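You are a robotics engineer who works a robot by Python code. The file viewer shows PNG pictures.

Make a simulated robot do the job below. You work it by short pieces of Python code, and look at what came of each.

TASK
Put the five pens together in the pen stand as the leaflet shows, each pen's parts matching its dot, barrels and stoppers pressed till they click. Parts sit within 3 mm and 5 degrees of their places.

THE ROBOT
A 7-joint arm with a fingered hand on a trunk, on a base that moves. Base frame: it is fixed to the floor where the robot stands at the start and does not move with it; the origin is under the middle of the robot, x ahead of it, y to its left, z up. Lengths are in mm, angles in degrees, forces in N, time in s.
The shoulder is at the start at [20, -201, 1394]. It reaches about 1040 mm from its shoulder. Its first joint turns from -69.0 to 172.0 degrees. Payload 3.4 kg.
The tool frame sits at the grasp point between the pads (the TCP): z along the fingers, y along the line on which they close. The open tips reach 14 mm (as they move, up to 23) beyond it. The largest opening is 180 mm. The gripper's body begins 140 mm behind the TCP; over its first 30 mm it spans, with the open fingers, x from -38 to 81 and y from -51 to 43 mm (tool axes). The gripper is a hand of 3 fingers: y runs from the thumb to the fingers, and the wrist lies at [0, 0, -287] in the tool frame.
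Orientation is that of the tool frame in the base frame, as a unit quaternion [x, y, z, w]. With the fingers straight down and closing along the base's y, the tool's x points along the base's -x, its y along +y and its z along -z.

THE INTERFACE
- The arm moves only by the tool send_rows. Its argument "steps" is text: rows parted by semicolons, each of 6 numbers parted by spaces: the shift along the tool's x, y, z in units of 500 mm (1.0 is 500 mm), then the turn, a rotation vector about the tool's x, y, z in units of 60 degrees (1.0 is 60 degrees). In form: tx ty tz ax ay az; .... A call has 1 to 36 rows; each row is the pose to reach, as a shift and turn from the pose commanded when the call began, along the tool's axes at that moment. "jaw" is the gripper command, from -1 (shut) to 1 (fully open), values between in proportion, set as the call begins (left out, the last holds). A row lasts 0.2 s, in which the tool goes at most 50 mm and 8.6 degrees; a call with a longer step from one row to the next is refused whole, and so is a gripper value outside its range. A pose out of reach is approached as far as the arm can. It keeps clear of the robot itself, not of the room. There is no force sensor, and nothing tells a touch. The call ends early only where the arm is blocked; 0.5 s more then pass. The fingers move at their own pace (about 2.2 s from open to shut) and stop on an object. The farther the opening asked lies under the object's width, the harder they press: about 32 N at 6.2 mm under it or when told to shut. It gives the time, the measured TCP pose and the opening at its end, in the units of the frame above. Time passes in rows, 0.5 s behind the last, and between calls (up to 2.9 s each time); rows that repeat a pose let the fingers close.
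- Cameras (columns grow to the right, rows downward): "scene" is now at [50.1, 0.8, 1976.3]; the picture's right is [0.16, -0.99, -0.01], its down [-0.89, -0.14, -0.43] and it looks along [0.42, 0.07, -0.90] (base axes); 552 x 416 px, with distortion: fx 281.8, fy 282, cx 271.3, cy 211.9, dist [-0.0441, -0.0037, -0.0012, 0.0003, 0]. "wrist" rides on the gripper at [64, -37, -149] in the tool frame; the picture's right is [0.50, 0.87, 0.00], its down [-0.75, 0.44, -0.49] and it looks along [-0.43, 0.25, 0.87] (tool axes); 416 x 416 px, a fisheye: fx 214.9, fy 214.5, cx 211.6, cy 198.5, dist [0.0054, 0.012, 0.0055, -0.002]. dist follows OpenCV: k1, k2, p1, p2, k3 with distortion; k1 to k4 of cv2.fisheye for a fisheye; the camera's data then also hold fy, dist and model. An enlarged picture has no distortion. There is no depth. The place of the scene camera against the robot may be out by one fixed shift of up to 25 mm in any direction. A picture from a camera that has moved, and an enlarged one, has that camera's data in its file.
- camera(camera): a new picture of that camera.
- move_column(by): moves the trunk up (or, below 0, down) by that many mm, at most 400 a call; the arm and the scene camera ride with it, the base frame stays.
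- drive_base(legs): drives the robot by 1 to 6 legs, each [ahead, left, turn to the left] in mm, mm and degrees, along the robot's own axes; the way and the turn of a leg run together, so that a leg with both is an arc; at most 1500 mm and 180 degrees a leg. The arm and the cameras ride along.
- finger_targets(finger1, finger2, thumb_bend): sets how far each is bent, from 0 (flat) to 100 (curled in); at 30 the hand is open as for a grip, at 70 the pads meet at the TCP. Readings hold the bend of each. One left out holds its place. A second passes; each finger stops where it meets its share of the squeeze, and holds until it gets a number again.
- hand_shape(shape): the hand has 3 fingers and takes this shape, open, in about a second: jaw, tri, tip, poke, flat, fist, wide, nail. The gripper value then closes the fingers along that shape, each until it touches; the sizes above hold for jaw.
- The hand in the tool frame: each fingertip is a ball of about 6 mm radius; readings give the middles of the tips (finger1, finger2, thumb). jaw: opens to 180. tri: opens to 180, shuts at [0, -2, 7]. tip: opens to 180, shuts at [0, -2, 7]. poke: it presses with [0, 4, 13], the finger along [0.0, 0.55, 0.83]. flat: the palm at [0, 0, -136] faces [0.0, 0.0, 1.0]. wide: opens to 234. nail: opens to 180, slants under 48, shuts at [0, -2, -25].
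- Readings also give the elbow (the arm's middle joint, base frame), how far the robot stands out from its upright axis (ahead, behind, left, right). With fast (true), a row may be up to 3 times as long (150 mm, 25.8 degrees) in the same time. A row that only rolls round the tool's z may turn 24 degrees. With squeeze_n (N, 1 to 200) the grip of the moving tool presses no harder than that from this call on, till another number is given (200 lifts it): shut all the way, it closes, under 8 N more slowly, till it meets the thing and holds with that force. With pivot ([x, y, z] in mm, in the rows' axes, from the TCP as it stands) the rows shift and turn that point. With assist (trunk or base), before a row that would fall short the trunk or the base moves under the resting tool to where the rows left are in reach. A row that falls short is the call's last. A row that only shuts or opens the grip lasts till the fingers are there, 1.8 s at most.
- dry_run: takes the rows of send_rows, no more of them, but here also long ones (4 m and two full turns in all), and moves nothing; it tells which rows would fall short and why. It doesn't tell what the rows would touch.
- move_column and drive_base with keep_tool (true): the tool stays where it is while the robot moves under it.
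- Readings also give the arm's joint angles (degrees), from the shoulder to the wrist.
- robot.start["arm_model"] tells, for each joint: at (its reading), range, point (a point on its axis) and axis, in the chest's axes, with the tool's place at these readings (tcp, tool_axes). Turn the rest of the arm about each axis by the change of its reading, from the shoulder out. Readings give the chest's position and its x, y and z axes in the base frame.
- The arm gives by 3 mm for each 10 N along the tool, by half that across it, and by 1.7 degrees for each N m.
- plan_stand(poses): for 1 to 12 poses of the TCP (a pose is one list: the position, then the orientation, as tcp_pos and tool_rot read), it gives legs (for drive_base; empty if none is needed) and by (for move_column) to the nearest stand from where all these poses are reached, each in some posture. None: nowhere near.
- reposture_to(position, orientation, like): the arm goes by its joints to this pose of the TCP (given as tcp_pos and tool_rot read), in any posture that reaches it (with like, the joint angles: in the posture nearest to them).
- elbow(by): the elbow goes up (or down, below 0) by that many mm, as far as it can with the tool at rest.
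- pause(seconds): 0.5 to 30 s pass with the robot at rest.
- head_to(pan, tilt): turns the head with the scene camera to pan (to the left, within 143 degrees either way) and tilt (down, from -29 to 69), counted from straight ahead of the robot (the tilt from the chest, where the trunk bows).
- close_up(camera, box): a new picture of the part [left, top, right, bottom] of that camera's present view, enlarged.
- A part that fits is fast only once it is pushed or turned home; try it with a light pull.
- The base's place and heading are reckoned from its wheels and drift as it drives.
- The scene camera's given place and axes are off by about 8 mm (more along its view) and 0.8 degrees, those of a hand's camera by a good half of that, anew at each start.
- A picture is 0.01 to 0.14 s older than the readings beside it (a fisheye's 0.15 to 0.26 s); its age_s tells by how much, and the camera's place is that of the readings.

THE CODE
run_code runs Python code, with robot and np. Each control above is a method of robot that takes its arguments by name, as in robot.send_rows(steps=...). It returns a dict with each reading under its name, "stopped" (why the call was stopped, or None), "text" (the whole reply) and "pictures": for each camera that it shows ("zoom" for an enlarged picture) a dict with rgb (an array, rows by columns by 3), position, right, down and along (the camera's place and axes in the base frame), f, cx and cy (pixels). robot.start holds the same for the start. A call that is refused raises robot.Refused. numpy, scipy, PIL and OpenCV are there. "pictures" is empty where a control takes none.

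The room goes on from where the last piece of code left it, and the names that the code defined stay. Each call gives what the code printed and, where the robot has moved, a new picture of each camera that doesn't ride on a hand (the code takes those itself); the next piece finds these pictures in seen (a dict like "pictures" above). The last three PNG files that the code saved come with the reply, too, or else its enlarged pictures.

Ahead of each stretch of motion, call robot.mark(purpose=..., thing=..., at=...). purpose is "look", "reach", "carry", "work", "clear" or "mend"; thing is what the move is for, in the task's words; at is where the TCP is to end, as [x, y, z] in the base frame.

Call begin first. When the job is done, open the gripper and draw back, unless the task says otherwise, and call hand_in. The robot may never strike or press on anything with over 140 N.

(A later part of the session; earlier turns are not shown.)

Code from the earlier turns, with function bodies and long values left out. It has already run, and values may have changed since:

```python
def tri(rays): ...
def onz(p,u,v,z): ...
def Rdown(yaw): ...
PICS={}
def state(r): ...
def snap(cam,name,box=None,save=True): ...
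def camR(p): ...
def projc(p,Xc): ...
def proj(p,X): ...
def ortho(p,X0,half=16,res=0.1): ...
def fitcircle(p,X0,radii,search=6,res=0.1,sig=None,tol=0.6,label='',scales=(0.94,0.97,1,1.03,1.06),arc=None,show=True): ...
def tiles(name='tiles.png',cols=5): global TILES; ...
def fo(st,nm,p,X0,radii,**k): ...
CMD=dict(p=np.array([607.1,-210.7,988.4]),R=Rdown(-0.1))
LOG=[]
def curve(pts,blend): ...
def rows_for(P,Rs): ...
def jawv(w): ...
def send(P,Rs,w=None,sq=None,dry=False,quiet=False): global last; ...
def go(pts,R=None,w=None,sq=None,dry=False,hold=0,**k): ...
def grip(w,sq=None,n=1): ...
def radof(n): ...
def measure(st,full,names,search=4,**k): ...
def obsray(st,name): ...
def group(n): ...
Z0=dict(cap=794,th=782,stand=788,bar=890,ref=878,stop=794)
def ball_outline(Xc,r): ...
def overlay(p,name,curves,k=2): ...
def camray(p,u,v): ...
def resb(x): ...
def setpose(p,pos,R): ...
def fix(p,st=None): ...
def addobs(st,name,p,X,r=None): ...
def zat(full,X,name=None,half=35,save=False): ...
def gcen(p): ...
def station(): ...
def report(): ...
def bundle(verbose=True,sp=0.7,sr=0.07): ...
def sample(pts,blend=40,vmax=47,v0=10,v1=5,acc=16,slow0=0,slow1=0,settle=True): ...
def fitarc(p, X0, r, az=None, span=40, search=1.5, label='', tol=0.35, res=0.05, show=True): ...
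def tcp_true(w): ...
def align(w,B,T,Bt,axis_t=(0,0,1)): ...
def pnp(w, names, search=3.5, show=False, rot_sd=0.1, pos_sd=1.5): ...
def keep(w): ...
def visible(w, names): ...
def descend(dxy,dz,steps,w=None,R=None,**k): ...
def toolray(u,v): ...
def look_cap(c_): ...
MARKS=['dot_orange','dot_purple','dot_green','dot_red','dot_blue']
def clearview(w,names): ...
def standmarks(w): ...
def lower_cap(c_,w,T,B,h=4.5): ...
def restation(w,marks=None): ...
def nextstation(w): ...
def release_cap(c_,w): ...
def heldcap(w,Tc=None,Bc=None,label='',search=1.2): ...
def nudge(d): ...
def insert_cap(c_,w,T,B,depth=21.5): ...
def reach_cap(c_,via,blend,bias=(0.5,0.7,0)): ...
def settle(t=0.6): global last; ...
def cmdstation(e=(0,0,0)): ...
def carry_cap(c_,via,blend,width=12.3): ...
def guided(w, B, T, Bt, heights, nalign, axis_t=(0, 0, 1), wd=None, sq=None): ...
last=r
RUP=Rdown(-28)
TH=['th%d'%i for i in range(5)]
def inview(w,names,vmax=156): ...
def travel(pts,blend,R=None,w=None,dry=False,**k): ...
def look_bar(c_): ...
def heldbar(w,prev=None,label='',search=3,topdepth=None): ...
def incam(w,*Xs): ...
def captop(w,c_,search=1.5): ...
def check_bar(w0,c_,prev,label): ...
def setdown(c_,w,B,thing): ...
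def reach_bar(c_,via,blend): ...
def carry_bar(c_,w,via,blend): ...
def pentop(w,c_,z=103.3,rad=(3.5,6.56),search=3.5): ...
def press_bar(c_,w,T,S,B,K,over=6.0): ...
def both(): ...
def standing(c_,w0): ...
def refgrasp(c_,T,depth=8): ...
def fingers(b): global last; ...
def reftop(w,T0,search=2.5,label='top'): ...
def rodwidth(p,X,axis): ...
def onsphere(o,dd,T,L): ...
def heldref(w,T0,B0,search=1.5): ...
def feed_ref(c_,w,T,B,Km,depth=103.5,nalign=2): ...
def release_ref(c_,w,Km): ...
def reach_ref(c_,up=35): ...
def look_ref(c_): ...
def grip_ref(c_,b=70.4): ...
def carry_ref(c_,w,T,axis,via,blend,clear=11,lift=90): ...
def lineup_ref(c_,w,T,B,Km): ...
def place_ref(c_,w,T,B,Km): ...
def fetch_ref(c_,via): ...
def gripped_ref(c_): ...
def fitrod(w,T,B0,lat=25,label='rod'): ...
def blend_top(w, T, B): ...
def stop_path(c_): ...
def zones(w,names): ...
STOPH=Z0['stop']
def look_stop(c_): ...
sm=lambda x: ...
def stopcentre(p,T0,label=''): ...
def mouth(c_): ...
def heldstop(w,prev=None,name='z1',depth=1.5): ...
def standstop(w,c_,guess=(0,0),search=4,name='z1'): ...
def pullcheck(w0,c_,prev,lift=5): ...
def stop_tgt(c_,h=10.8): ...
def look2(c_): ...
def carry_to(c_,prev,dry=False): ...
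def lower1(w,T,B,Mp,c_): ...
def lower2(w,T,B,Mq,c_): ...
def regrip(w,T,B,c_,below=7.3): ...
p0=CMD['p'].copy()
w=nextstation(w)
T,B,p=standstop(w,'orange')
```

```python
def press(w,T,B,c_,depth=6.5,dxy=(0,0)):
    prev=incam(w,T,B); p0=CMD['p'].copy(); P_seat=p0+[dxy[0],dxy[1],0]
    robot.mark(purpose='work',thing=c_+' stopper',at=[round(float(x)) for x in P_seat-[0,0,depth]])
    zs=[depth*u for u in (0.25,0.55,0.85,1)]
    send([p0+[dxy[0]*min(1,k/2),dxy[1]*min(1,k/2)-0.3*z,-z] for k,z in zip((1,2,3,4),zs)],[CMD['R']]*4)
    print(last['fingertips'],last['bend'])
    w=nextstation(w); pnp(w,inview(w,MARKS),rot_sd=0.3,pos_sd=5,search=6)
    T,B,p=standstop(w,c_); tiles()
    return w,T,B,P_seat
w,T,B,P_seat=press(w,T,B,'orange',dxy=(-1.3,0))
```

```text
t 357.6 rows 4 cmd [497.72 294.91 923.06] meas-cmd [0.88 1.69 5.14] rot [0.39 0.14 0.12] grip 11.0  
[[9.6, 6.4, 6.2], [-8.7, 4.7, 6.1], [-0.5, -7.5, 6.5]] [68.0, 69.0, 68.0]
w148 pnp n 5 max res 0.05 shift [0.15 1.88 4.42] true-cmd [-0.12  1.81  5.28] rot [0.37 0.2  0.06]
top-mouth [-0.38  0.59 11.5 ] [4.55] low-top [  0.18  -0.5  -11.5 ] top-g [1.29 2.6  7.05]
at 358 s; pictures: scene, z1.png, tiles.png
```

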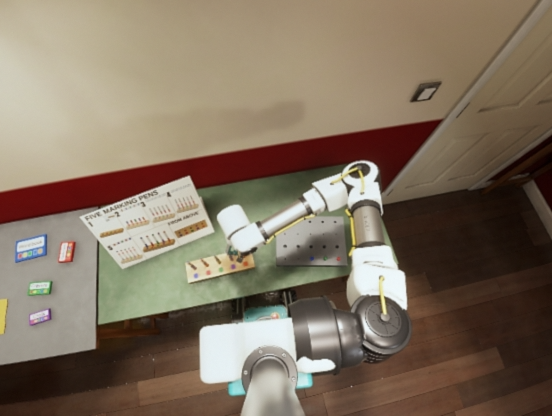

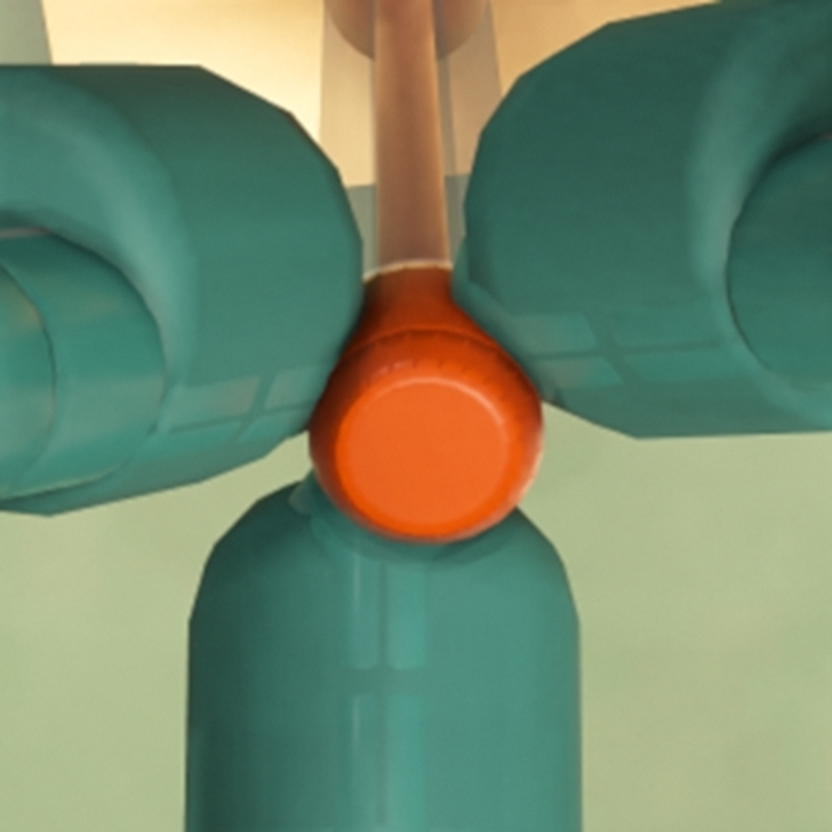

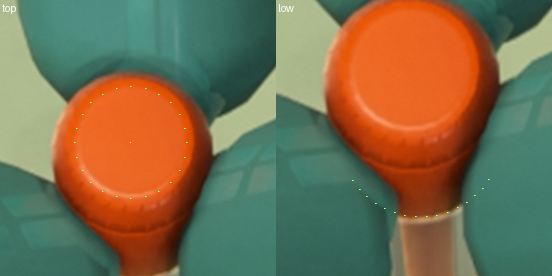

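```python
def pull(w,T,B,P_seat,c_,slip):
    prev=incam(w,T,B); p1=CMD['p'].copy(); base=P_seat-[0,0,slip]
    robot.mark(purpose='work',thing=c_+' stopper',at=[round(float(x)) for x in base+[0,0,5]])
    P=[(p1+base)/2,base,base+[0,0,3],base+[0,0,4.8],base+[0,0,5]]
    send(P,[CMD['R']]*len(P)); print(last['fingertips'],last['bend'])
    return pullcheck(w,c_,prev)
w,T,B,S=pull(w,T,B,P_seat,'orange',2.0)
```

```text
t 359.2 rows 5 cmd [497.72 296.86 932.56] meas-cmd [1.08 1.24 1.04] rot [ 0.33  0.39 -0.02] grip 10.8  
[[11.0, 6.2, 7.0], [-9.2, 6.3, 7.5], [-0.8, -9.3, 6.0]] [67.0, 68.0, 68.0]
w149 pnp n 5 max res 0.1 shift [ 0.1  -0.17 -4.39] true-cmd [0.01 1.24 0.9 ] rot [0.19 0.33 0.04]
top-g [1.35 2.46 7.04] r [4.89] low-top [ -0.3   -0.04 -11.5 ]
low-mouth [-0.5   1.76  5.11] sleeve-K (if lifted) [-0.84  0.84 31.35] cap-K (if lifted) [-0.91  0.53  5.  ]
at 359 s; pictures: scene, z1.png, z2.png, tiles.png
```

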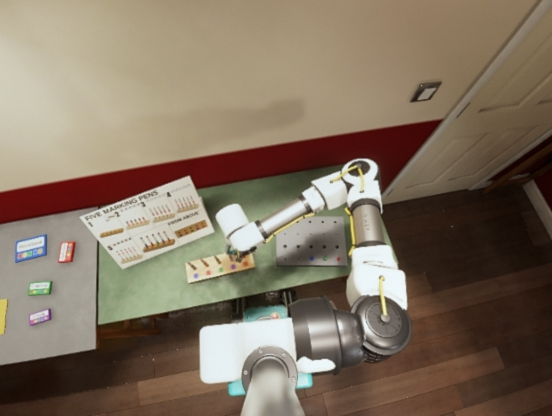

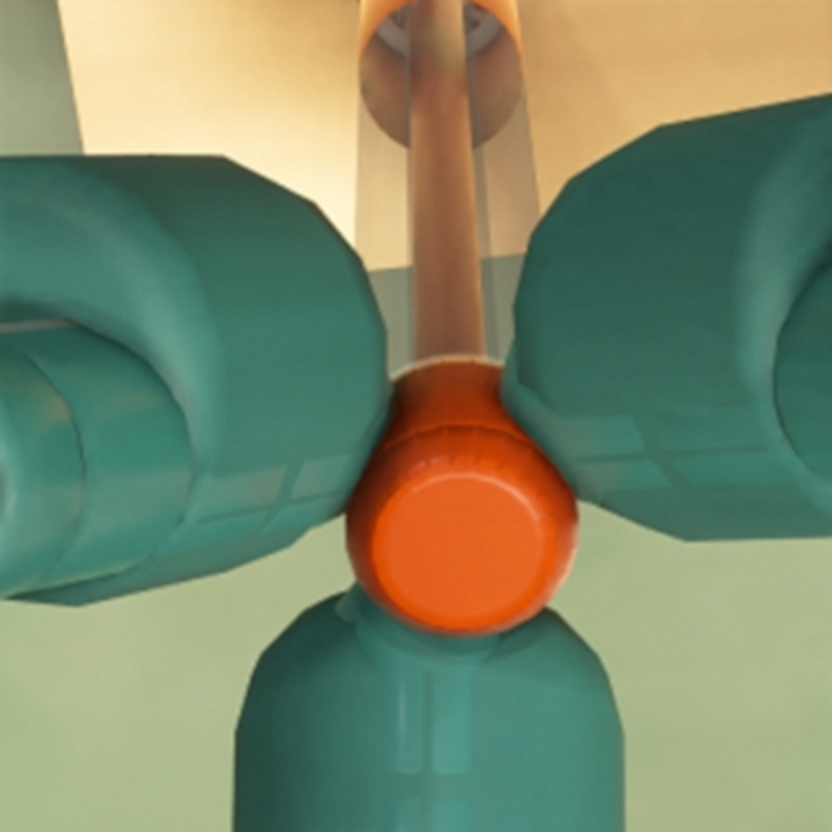

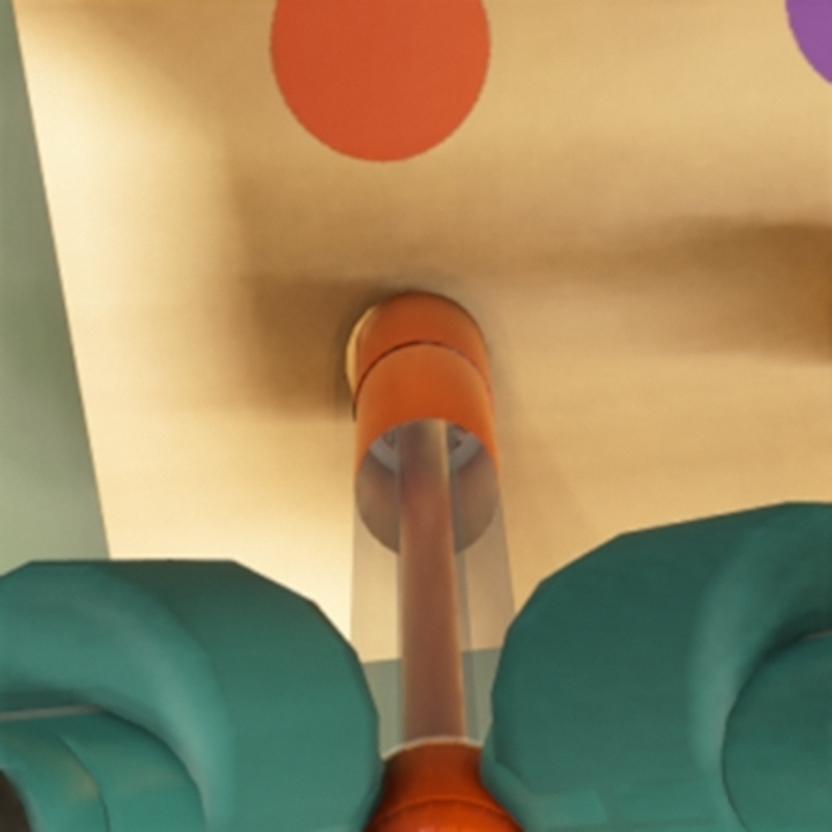

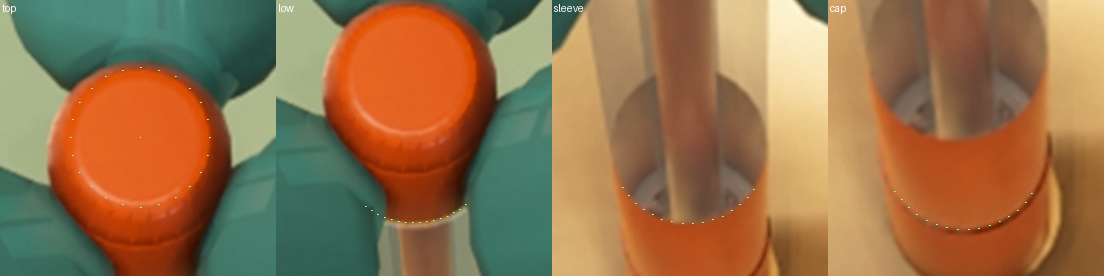

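```python
def setdown(w,B,c_):
    M=mouth(c_); p0=CMD['p'].copy(); d=np.r_[-(B-M)[:2],-(B-M)[2]-0.3]
    robot.mark(purpose='carry',thing=c_+' pen',at=[round(float(x)) for x in p0+d])
    send([p0+d*u for u in (0.4,0.85,1)],[CMD['R']]*3)
    robot.mark(purpose='clear',thing=c_+' pen',at=[round(float(x)) for x in p0+d])
    grip(26); print(last['fingertips'])
    w=nextstation(w); pnp(w,inview(w,MARKS),rot_sd=0.2,pos_sd=3,search=4)
    T,B,p=standstop(w,c_); tiles(); return w
w=setdown(w,B,'orange')
def to_stopper(c_,dry=False):
    tgt=stop_tgt(c_,10.5)+[-0.6,-0.9,0]
    pts=[CMD['p']+[0,0,40],np.array([510,230,966.]),np.array([503,125,880.]),tgt+[5,0,42],tgt]
    if dry: return travel(pts,[22,60,60,25],R=RUP,dry=True)
    robot.mark(purpose='reach',thing=c_+' stopper',at=[round(float(x)) for x in tgt])
    travel(pts,[22,60,60,25],R=RUP,w=26); settle(0.5)
    return look2(c_)
to_stopper('blue',dry=True);
```

```text
t 360.5 rows 3 cmd [498.22 295.1  927.15] meas-cmd [1.48 1.   2.65] rot [ 0.42  0.25 -0.02] grip 11.7  
t 361.8 rows 1 cmd [498.22 295.1  927.15] meas-cmd [1.38 2.1  2.05] rot [ 0.33  0.39 -0.02] grip 26.4  
[[16.2, 9.7, 6.7], [-15.3, 9.8, 6.9], [0.2, -19.1, 6.8]]
w150 pnp n 5 max res 0.07 shift [ 0.12 -0.4  -0.56] true-cmd [0.13 0.82 0.34] rot [0.3  0.45 0.06]
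top-mouth [ 0.23  0.39 11.5 ] [4.54] low-top [ -0.02  -0.1  -11.5 ] top-g [1.18 3.21 7.9 ]
every row is in reach
fingertips at the last pose, as now bent (base frame): [[453.0, 31.0, 804.0], [481.0, 16.0, 804.0], [453.0, -2.0, 804.0]]
at 362 s; pictures: scene, z1.png, tiles.png
```

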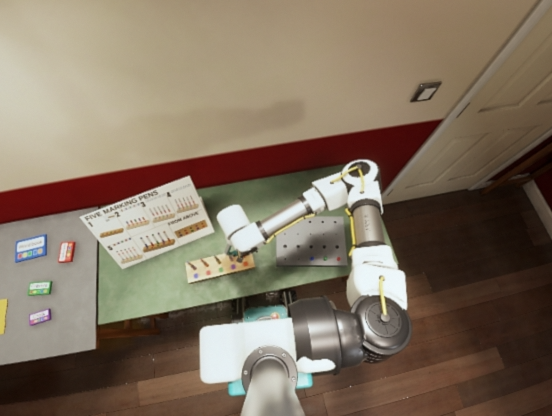

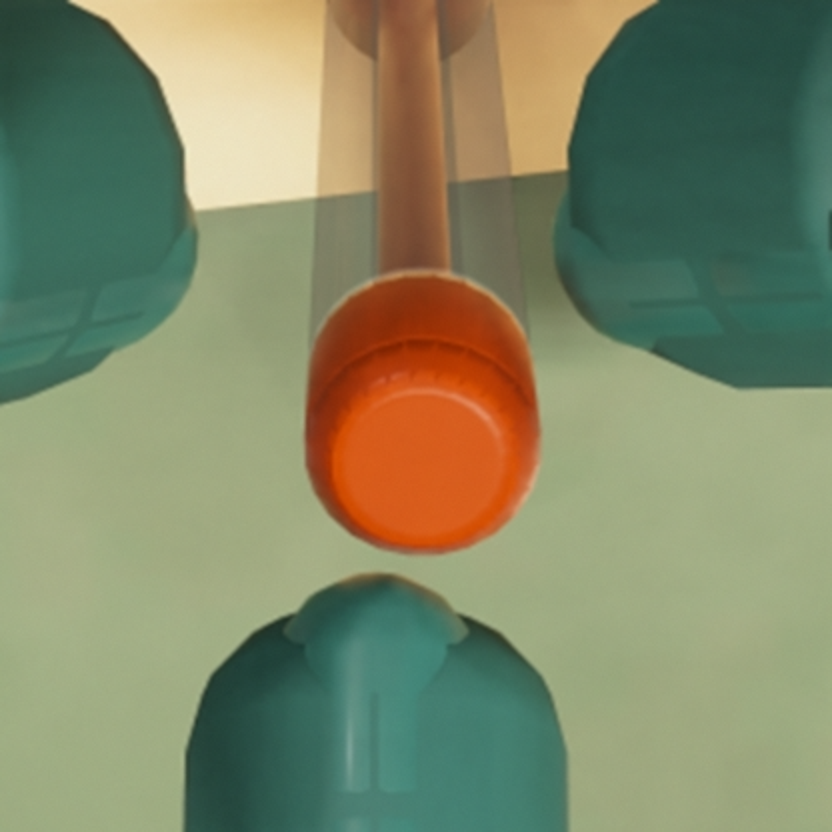

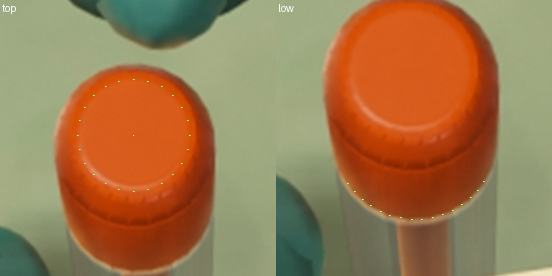

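```python
w,X=to_stopper('blue')
```

```text
t 365.4 rows 16 cmd [462.12  13.23 810.24] meas-cmd [0.58 2.27 0.26] rot [-0.11  0.03  0.09] grip 26.8  
['th1', 'th3']
w151 pnp n 2 max res 0.01 shift [ 0.52  0.51 -0.25] true-cmd [-0.24  0.31 -0.53] rot [-0.01  0.03  0.01]
outer [6.558] low-outer [-0.34  0.16 -8.3 ]
centre-g [0.25 0.24] centre-map [ 0.21 -0.05] balls over tray 10.27 [[17.4, 10.2, 7.5], [-15.3, 9.8, 6.9], [0.2, -19.1, 6.8]]
at 366 s; pictures: scene, z1.png, tiles.png
```

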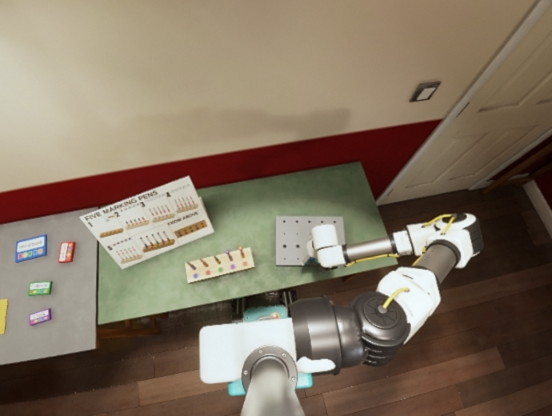

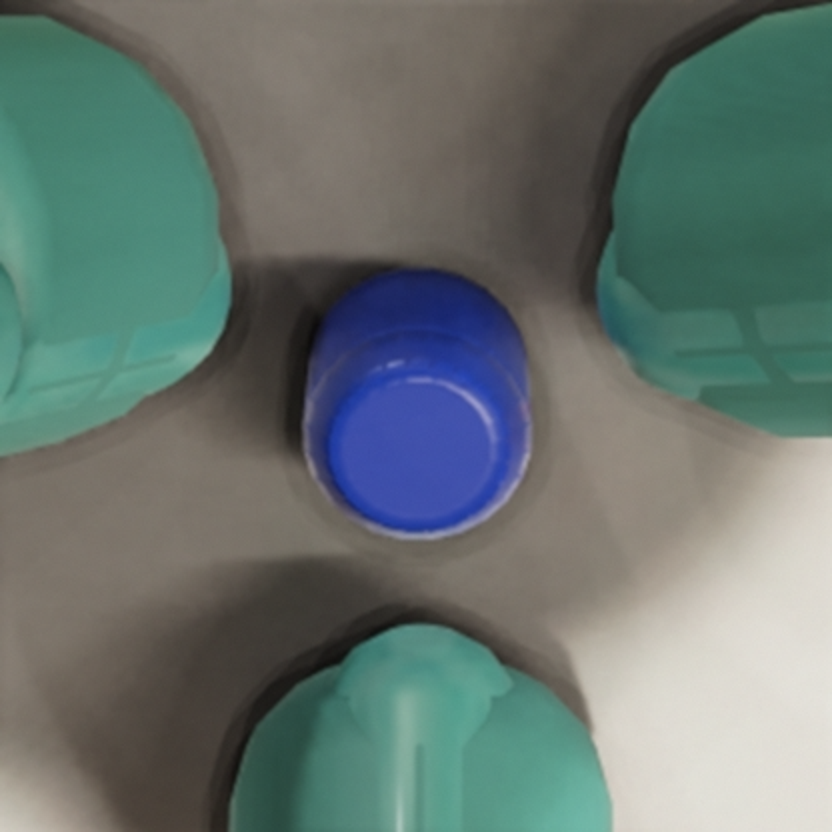

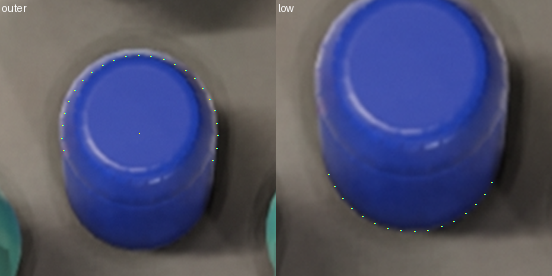

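```python
def pick(w,X,c_):
    g=gcen(w); d=np.r_[(X-g)[:2]-[0.4,0.3],10.0-(g[2]-Z0['th'])]; print('d',d.round(2))
    if np.linalg.norm(d)>0.6: nudge(d)
    grip(10.3,sq=7); print(last['fingertips'],last['bend'])
    w=nextstation(w); pnp(w,zones(w,TH),rot_sd=0.12,pos_sd=1.5,search=4)
    dep=STOPH-gcen(w)[2]; T,B,p=heldstop(w,depth=dep); print('low-start',(B-X)[:2].round(2)); tiles()
    return w,T,B
w,T,B=pick(w,X,'blue')
```

```text
d [-0.15 -0.06 -0.27]
t 367.2 rows 1 cmd [462.12  13.23 810.24] meas-cmd [0.68 2.27 0.46] rot [-0.14 -0.08  0.09] grip 12.6  
[[9.0, 5.7, 5.5], [-8.9, 5.7, 6.5], [0.2, -10.2, 5.8]] [68.0, 68.0, 67.0]
w152 pnp n 2 max res 0.01 shift [-0.08 -0.17  0.14] true-cmd [-0.3   0.19 -0.38] rot [-0.04  0.03 -0.01]
top-g [1.18 0.21 1.18] r [4.92] low-top [ -0.74   0.02 -11.5 ]
low-start [ 0.13 -0.14]
at 367 s; pictures: scene, z1.png, tiles.png
```

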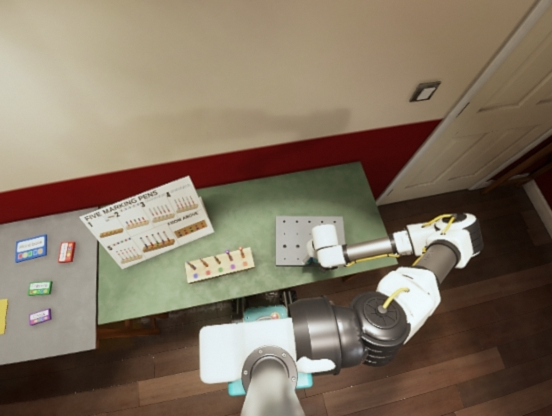

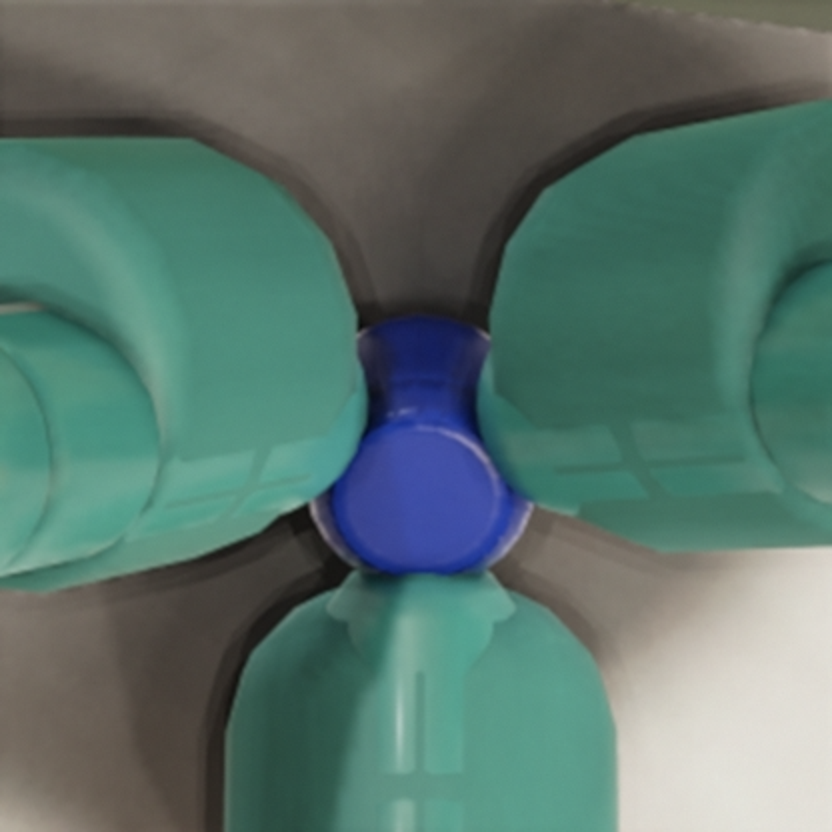

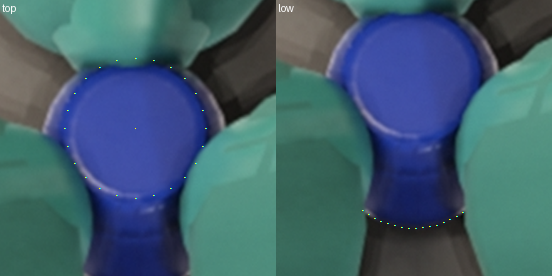

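```python
robot.mark(purpose='carry',thing='blue stopper',at=[462,13,814])
prev=incam(w,T,B); p0=CMD['p'].copy(); A0=PICS['z1']
send([p0+[0,0,2],p0+[0,0,4]],[CMD['R']]*2); print(last['fingertips'],last['bend'])
w=nextstation(w); pnp(w,zones(w,TH),rot_sd=0.12,pos_sd=1.5,search=4)
T,B,p=heldstop(w,prev,name='z2')
settle(1.0); print(last['fingertips'],last['bend'])
w=nextstation(w); pnp(w,zones(w,TH),rot_sd=0.12,pos_sd=1.5,search=4)
T,B,p=heldstop(w,prev); tiles()
```

```text
t 368.2 rows 2 cmd [462.12  13.23 814.24] meas-cmd [0.28 2.17 1.66] rot [ 0.03  0.11 -0.02] grip 12.6  
[[9.0, 5.7, 5.5], [-8.9, 5.7, 6.5], [0.2, -10.2, 5.8]] [68.0, 68.0, 67.0]
w153 pnp n 2 max res 0.01 shift [-0.11 -0.41 -0.14] true-cmd [-0.41 -0.22 -0.52] rot [-0.08  0.08 -0.04]
top-g [0.69 0.57 1.17] r [4.45] low-top [ -0.4   -0.18 -11.5 ]
[[9.2, 5.7, 6.5], [-8.9, 5.7, 6.5], [0.2, -10.2, 5.8]] [68.0, 68.0, 67.0]
w154 pnp n 2 max res 0.01 shift [0.64 0.16 0.26] true-cmd [ 0.29 -0.   -0.23] rot [-0.05  0.05 -0.05]
top-g [0.9  0.92 1.18] r [4.72] low-top [ -0.86  -0.6  -11.5 ]
at 369 s; pictures: scene, z2.png, z1.png, tiles.png
```

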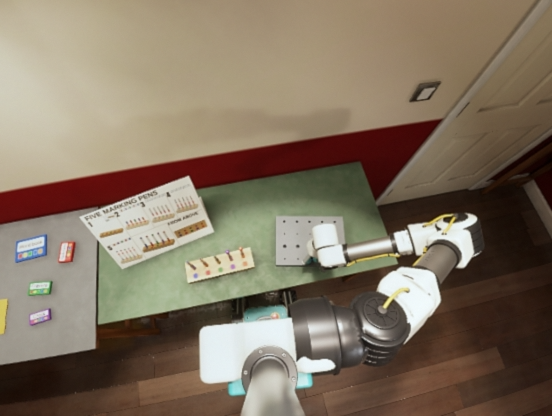

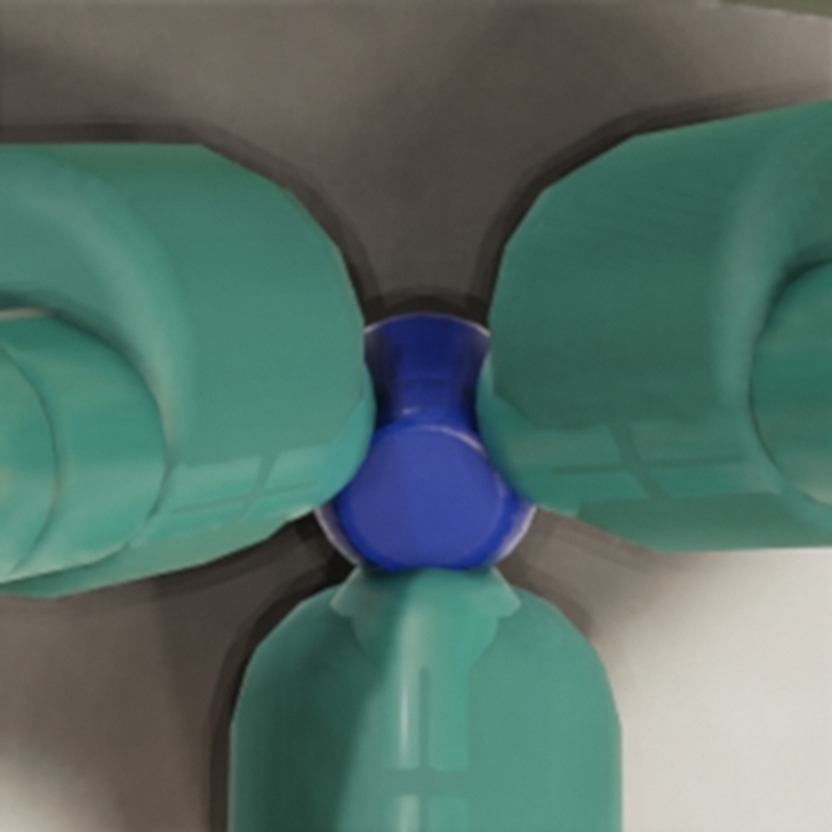

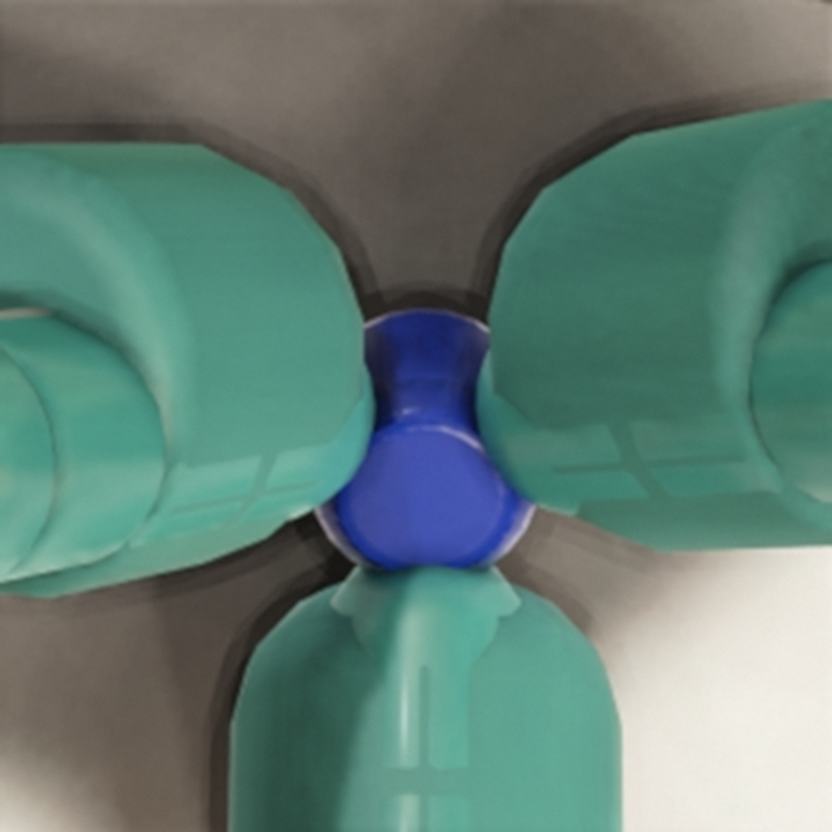

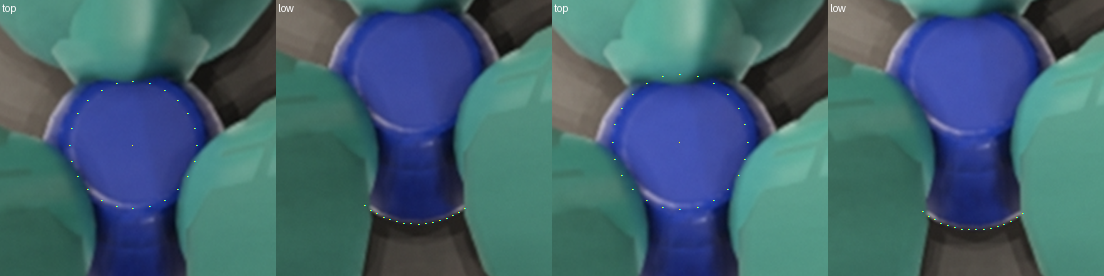

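```python
robot.mark(purpose='mend',thing='blue stopper',at=[462,13,810])
send([p0+[0,0,2],p0+[0,0,0.1]],[CMD['R']]*2,sq=5)
fingers(65.0)
w,X=look2('blue')
```

```text
t 370.0 rows 2 cmd [462.12  13.23 810.34] meas-cmd [ 0.58  2.07 -0.24] rot [ 0.06  0.22 -0.13] grip 11.9  
t 371.2 bend [65.0, 65.0, 66.0] tips [[15.7, 9.4, 7.1], [-15.0, 8.6, 7.4], [0.6, -16.4, 8.1]] radii [18.3 17.3 16.4] grip 15.5 None
['th1', 'th3']
w155 pnp n 2 max res 0.01 shift [ 1.04  0.58 -0.32] true-cmd [ 0.3   0.39 -0.59] rot [-0.08  0.07 -0.05]
outer [6.686] low-outer [-0.22 -0.02 -8.3 ]
centre-g [-0.05  0.24] centre-map [0.44 0.02] balls over tray 10.31 [[15.7, 9.4, 7.1], [-15.0, 8.6, 7.4], [0.6, -16.4, 8.1]]
at 371 s; pictures: scene, z1.png, tiles.png
```

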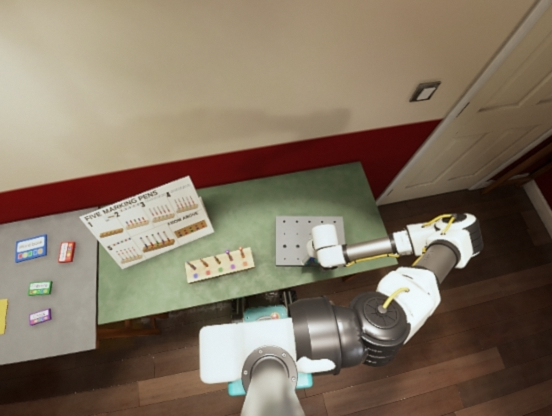

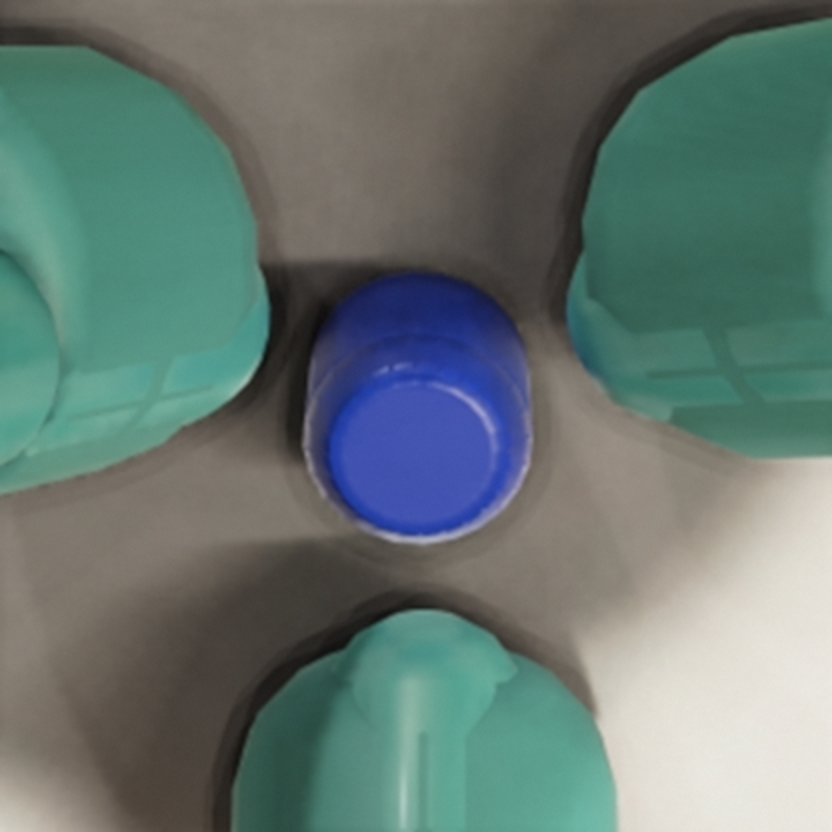

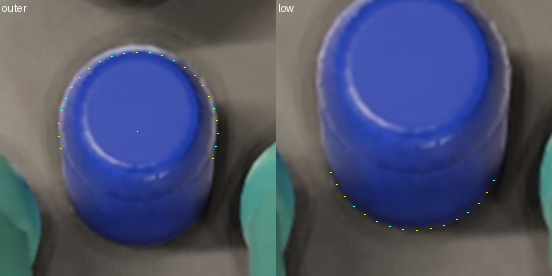

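```python
def pickf(w,X,c_):
    robot.mark(purpose='reach',thing=c_+' stopper',at=[round(float(x)) for x in CMD['p']])
    fingers(68.8); settle(0.6); print(last['fingertips'],last['bend'])
    w=nextstation(w); pnp(w,zones(w,TH),rot_sd=0.12,pos_sd=1.5,search=4)
    dep=STOPH-gcen(w)[2]; T,B,p=heldstop(w,depth=dep); print('low-start',(B-X)[:2].round(2)); tiles()
    return w,T,B
w,T,B=pickf(w,X,'blue')
prev=incam(w,T,B); r=carry_to('blue',prev,dry=True)
```

```text
t 372.5 bend [68.0, 68.0, 68.0] tips [[10.1, 6.0, 7.6], [-10.0, 5.9, 7.3], [0.1, -11.4, 7.7]] radii [11.7 11.6 11.4] grip 4.4 None
[[10.1, 6.0, 7.6], [-10.0, 5.9, 7.3], [0.1, -11.4, 7.7]] [67.0, 68.0, 68.0]
w156 pnp n 2 max res 0.01 shift [-0.05 -0.08 -0.09] true-cmd [ 0.26  0.34 -0.68] rot [-0.11  0.09 -0.04]
top-g [1.16 0.82 1.37] r [4.82] low-top [ -0.78  -0.1  -11.5 ]
low-start [0.39 0.43]
every row is in reach
fingertips at the last pose, as now bent (base frame): [[467.0, 515.0, 953.0], [484.0, 506.0, 954.0], [468.0, 495.0, 954.0]]
at 373 s; pictures: scene, z1.png, tiles.png
```

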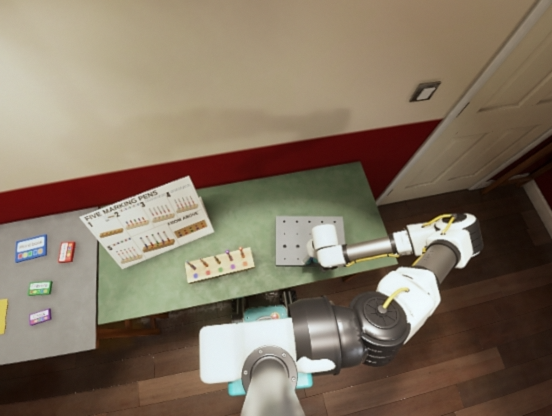

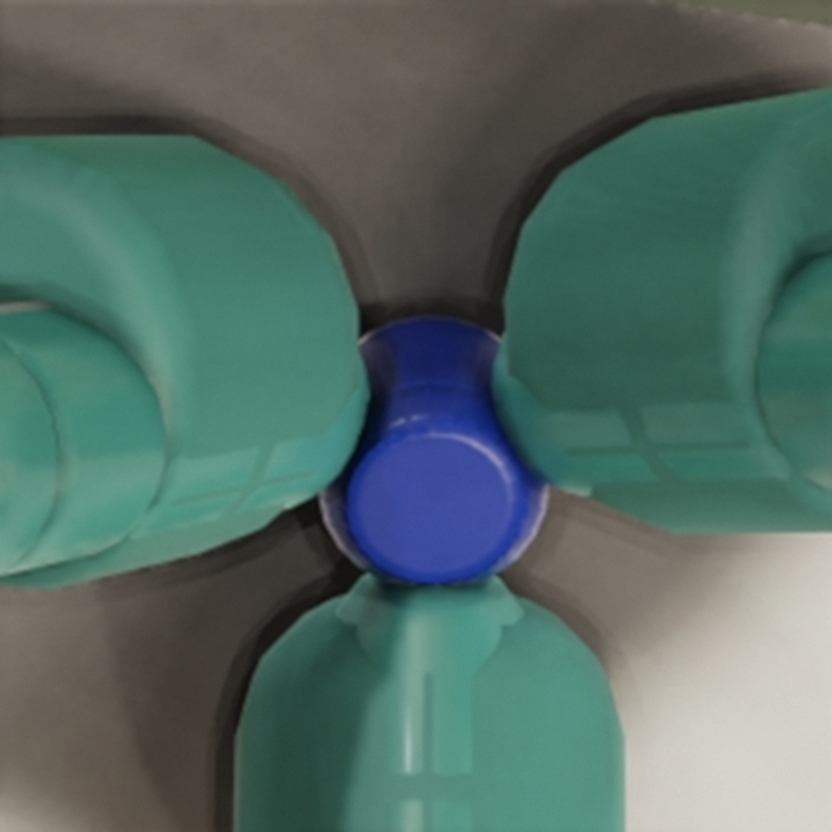

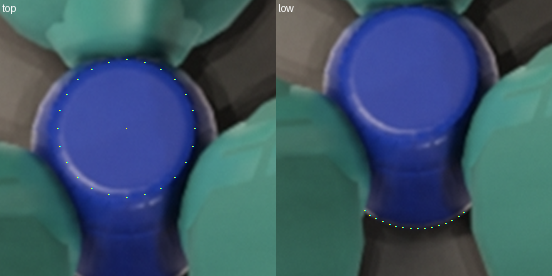

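```python
w,T,B,Mp=carry_to('blue',prev)
```

```text
t 377.7 rows 21 cmd [472.03 503.65 959.59] meas-cmd [1.07 3.25 2.31] rot [ 0.28  0.17 -0.13] grip 4.1  
[[10.1, 6.0, 7.6], [-10.0, 5.9, 7.3], [0.1, -11.4, 7.7]] [68.0, 68.0, 68.0]
w157 pnp n 5 max res 0.07 shift [0.7  0.68 0.75] true-cmd [-0.2   1.22  1.09] rot [ 0.19  0.1  -0.01]
top-g [1.4  0.63 1.38] r [4.84] low-top [ -0.34  -0.08 -11.5 ]
mouth-map [ 0.24 -0.28 -0.  ] [3.46 6.49] 227 0.051
at 378 s; pictures: scene, z1.png, tiles.png
```

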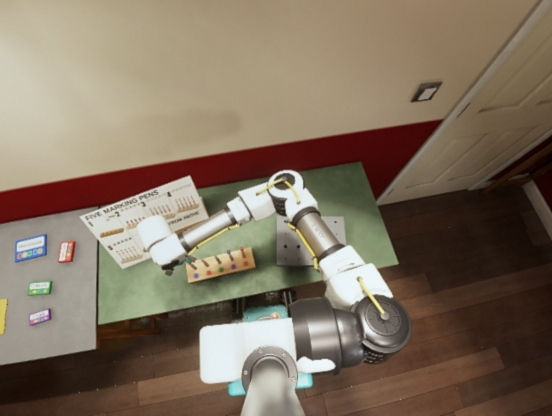

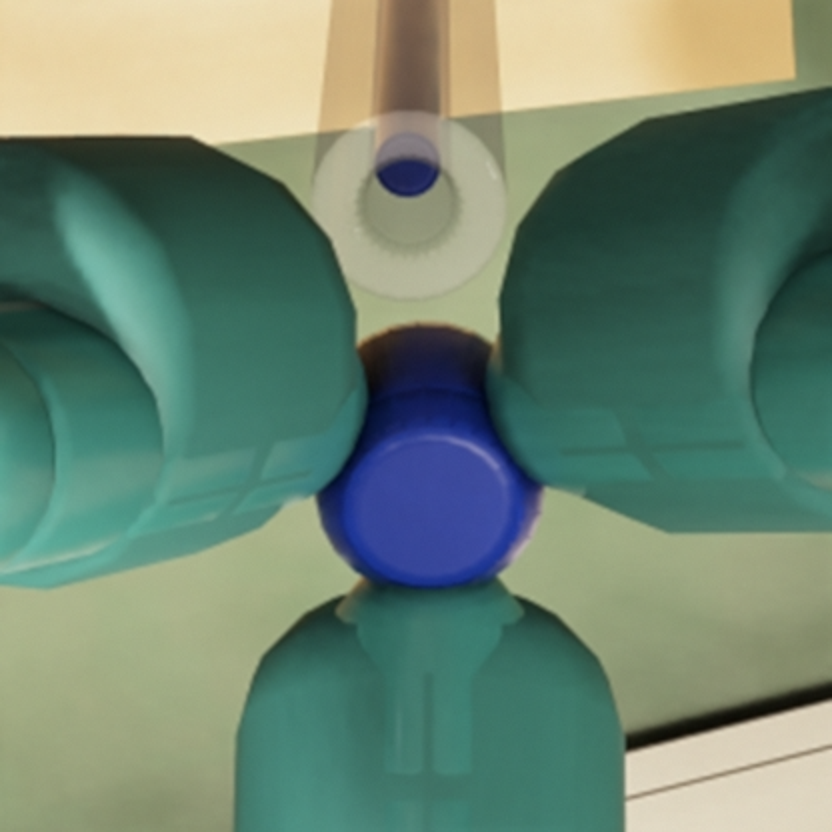

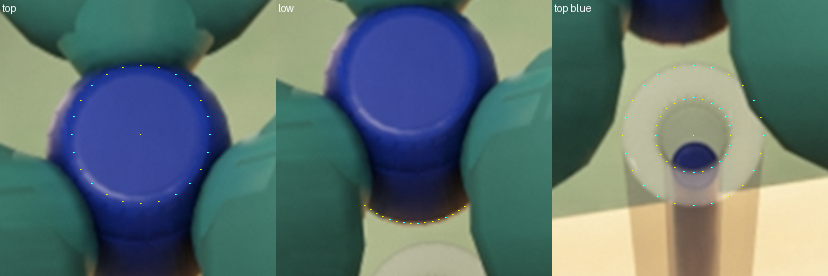

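```python
w,T,B,Mq=lower1(w,B+[0,0,11.5],B,Mp,'blue')
```

```text
t 379.6 rows 6 cmd [467.43 502.17 940.92] meas-cmd [1.17 2.03 1.88] rot [ 0.28  0.17 -0.13] grip 4.1  
w158 pnp n 5 max res 0.07 shift [ 0.39  0.45 -0.04] true-cmd [0.24 1.52 1.08] rot [ 0.14  0.17 -0.05]
top-g [1.41 0.66 1.37] r [4.85] low-top [ -0.32  -0.16 -11.5 ]
low-mouth [0.46 0.24 7.99] rim-mouth [0.26 0.22 0.  ]
at 380 s; pictures: scene, z1.png, tiles.png
```

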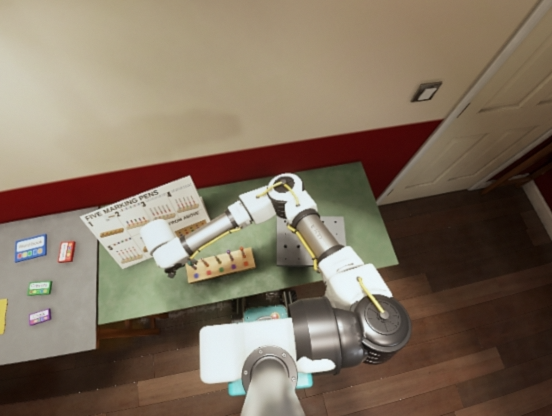

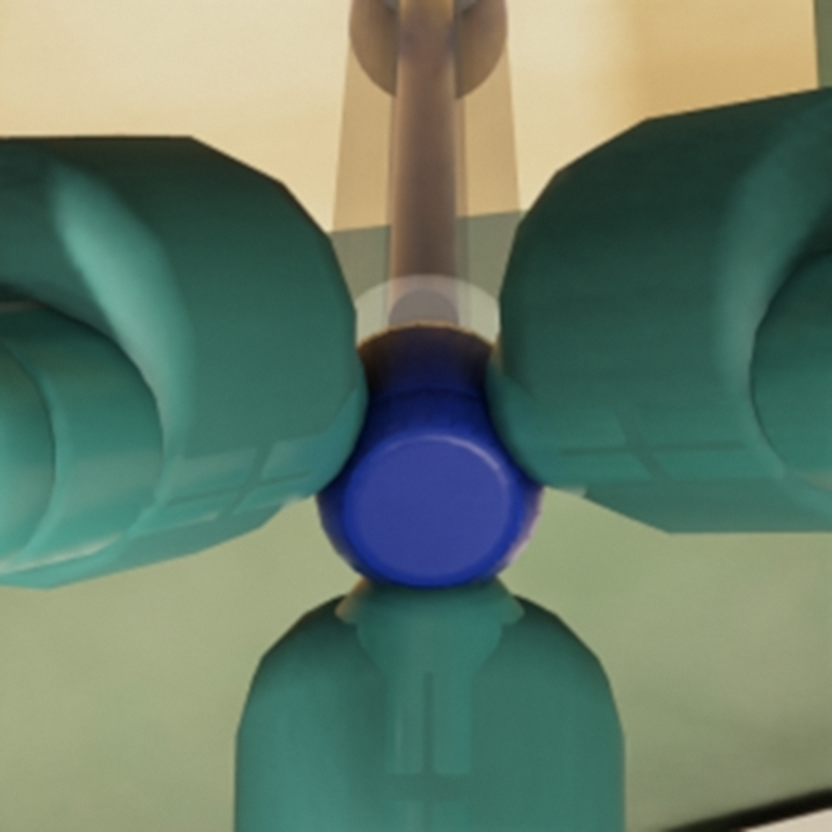

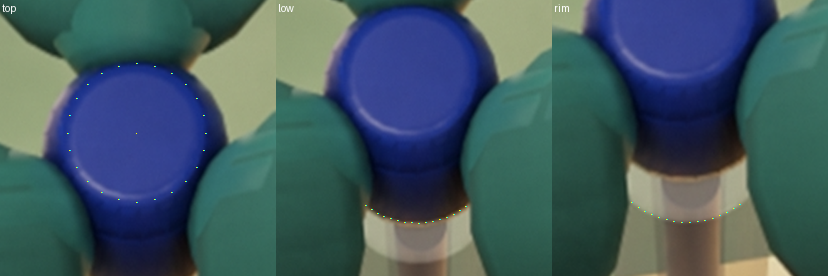

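```python
w,T,B=lower2(w,T,B,Mq,'blue')
```

```text
t 381.2 rows 5 cmd [467.1  502.04 932.94] meas-cmd [2.   1.46 3.06] rot [ 0.36  0.03 -0.13] grip 4.0  
[[10.1, 6.0, 7.6], [-10.0, 5.9, 7.3], [0.1, -11.4, 7.7]] [68.0, 68.0, 68.0]
w159 pnp n 5 max res 0.06 shift [-0.04 -0.52  1.41] true-cmd [0.22 0.99 2.5 ] rot [ 0.16  0.03 -0.01]
top-g [1.48 0.63 1.38] r [4.87] low-top [ -0.28  -0.04 -11.5 ]
low-mouth [ 0.12 -0.44  1.43]
at 381 s; pictures: scene, z1.png, tiles.png
```

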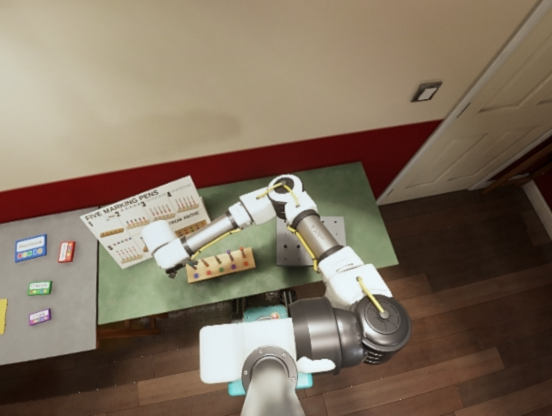

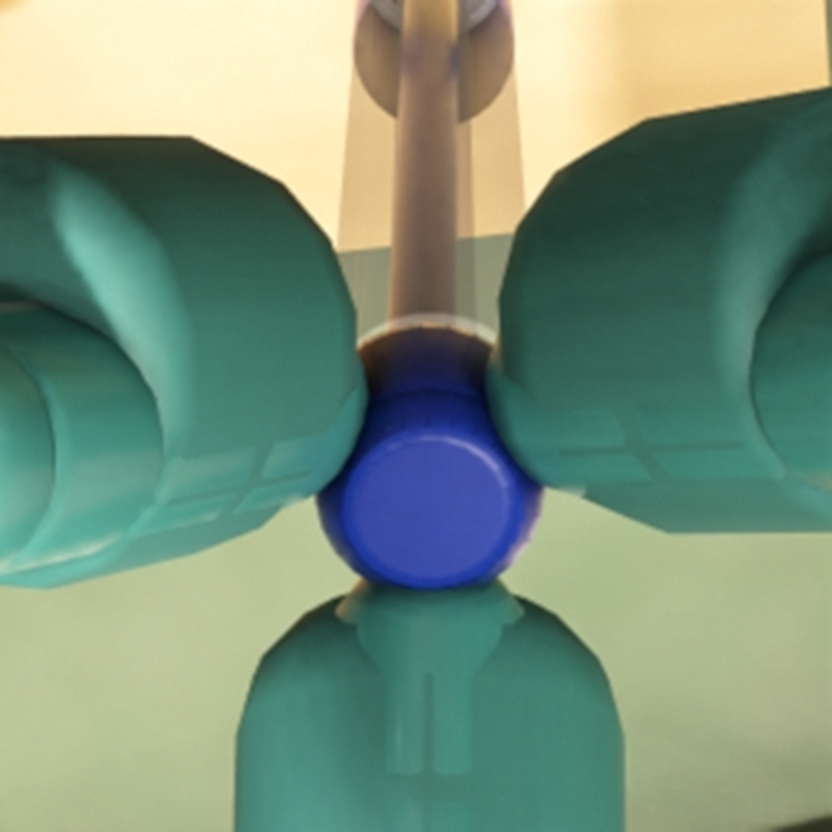

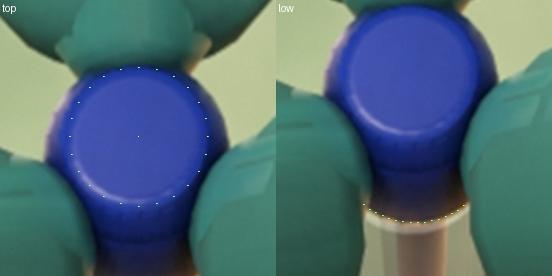

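```python
w,T,B,P_seat=press(w,T,B,'blue',depth=4.0)
```

```text
t 382.1 rows 4 cmd [467.1  500.84 928.94] meas-cmd [1.1  1.56 4.86] rot [ 0.36  0.03 -0.13] grip 3.9  
[[10.1, 6.0, 7.6], [-9.0, 6.4, 7.3], [0.1, -11.4, 7.7]] [68.0, 68.0, 68.0]
w160 pnp n 5 max res 0.08 shift [-1.01  1.4   1.15] true-cmd [-0.76  1.92  3.66] rot [ 0.16  0.   -0.03]
top-mouth [-0.33 -0.95 11.5 ] [4.86] low-top [ -0.12   0.22 -11.5 ] top-g [1.36 0.52 2.79]
at 382 s; pictures: scene, z1.png, tiles.png
```

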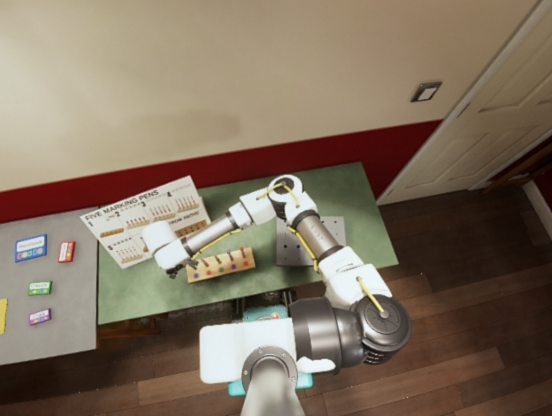

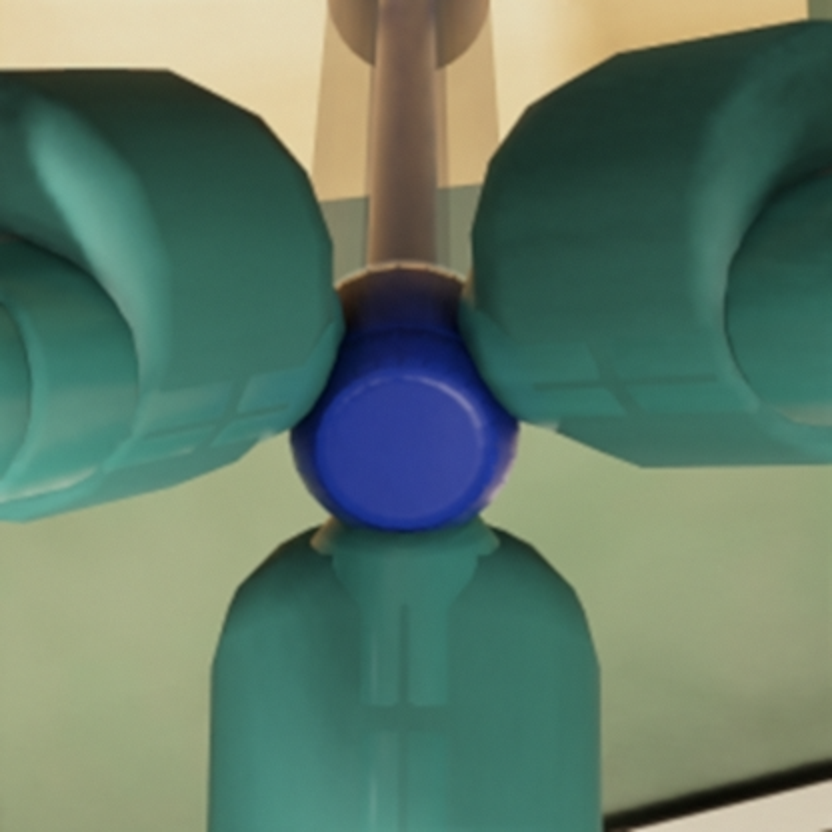

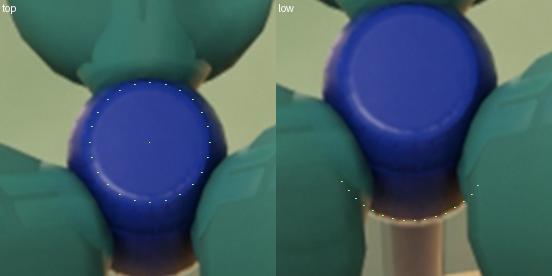

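```python
w,T,B,S=pull(w,T,B,P_seat,'blue',1.4)
```

```text
t 383.4 rows 5 cmd [467.1  502.04 936.54] meas-cmd [0.7  2.06 1.16] rot [ 0.28  0.17 -0.13] grip 4.3  
[[10.1, 6.0, 7.6], [-9.7, 6.0, 7.0], [0.1, -11.4, 7.7]] [68.0, 68.0, 68.0]
w161 pnp n 5 max res 0.08 shift [ 0.5  -0.67 -3.99] true-cmd [-0.27  1.31 -0.34] rot [ 0.19  0.13 -0.02]
top-g [1.21 0.56 2.79] r [4.85] low-top [ -0.18   0.18 -11.5 ]
low-mouth [-0.19 -0.12  3.6 ] sleeve-K (if lifted) [-1.02 -0.43 31.35] cap-K (if lifted) [-1.1  -0.51  5.  ]
at 383 s; pictures: scene, z1.png, z2.png, tiles.png
```

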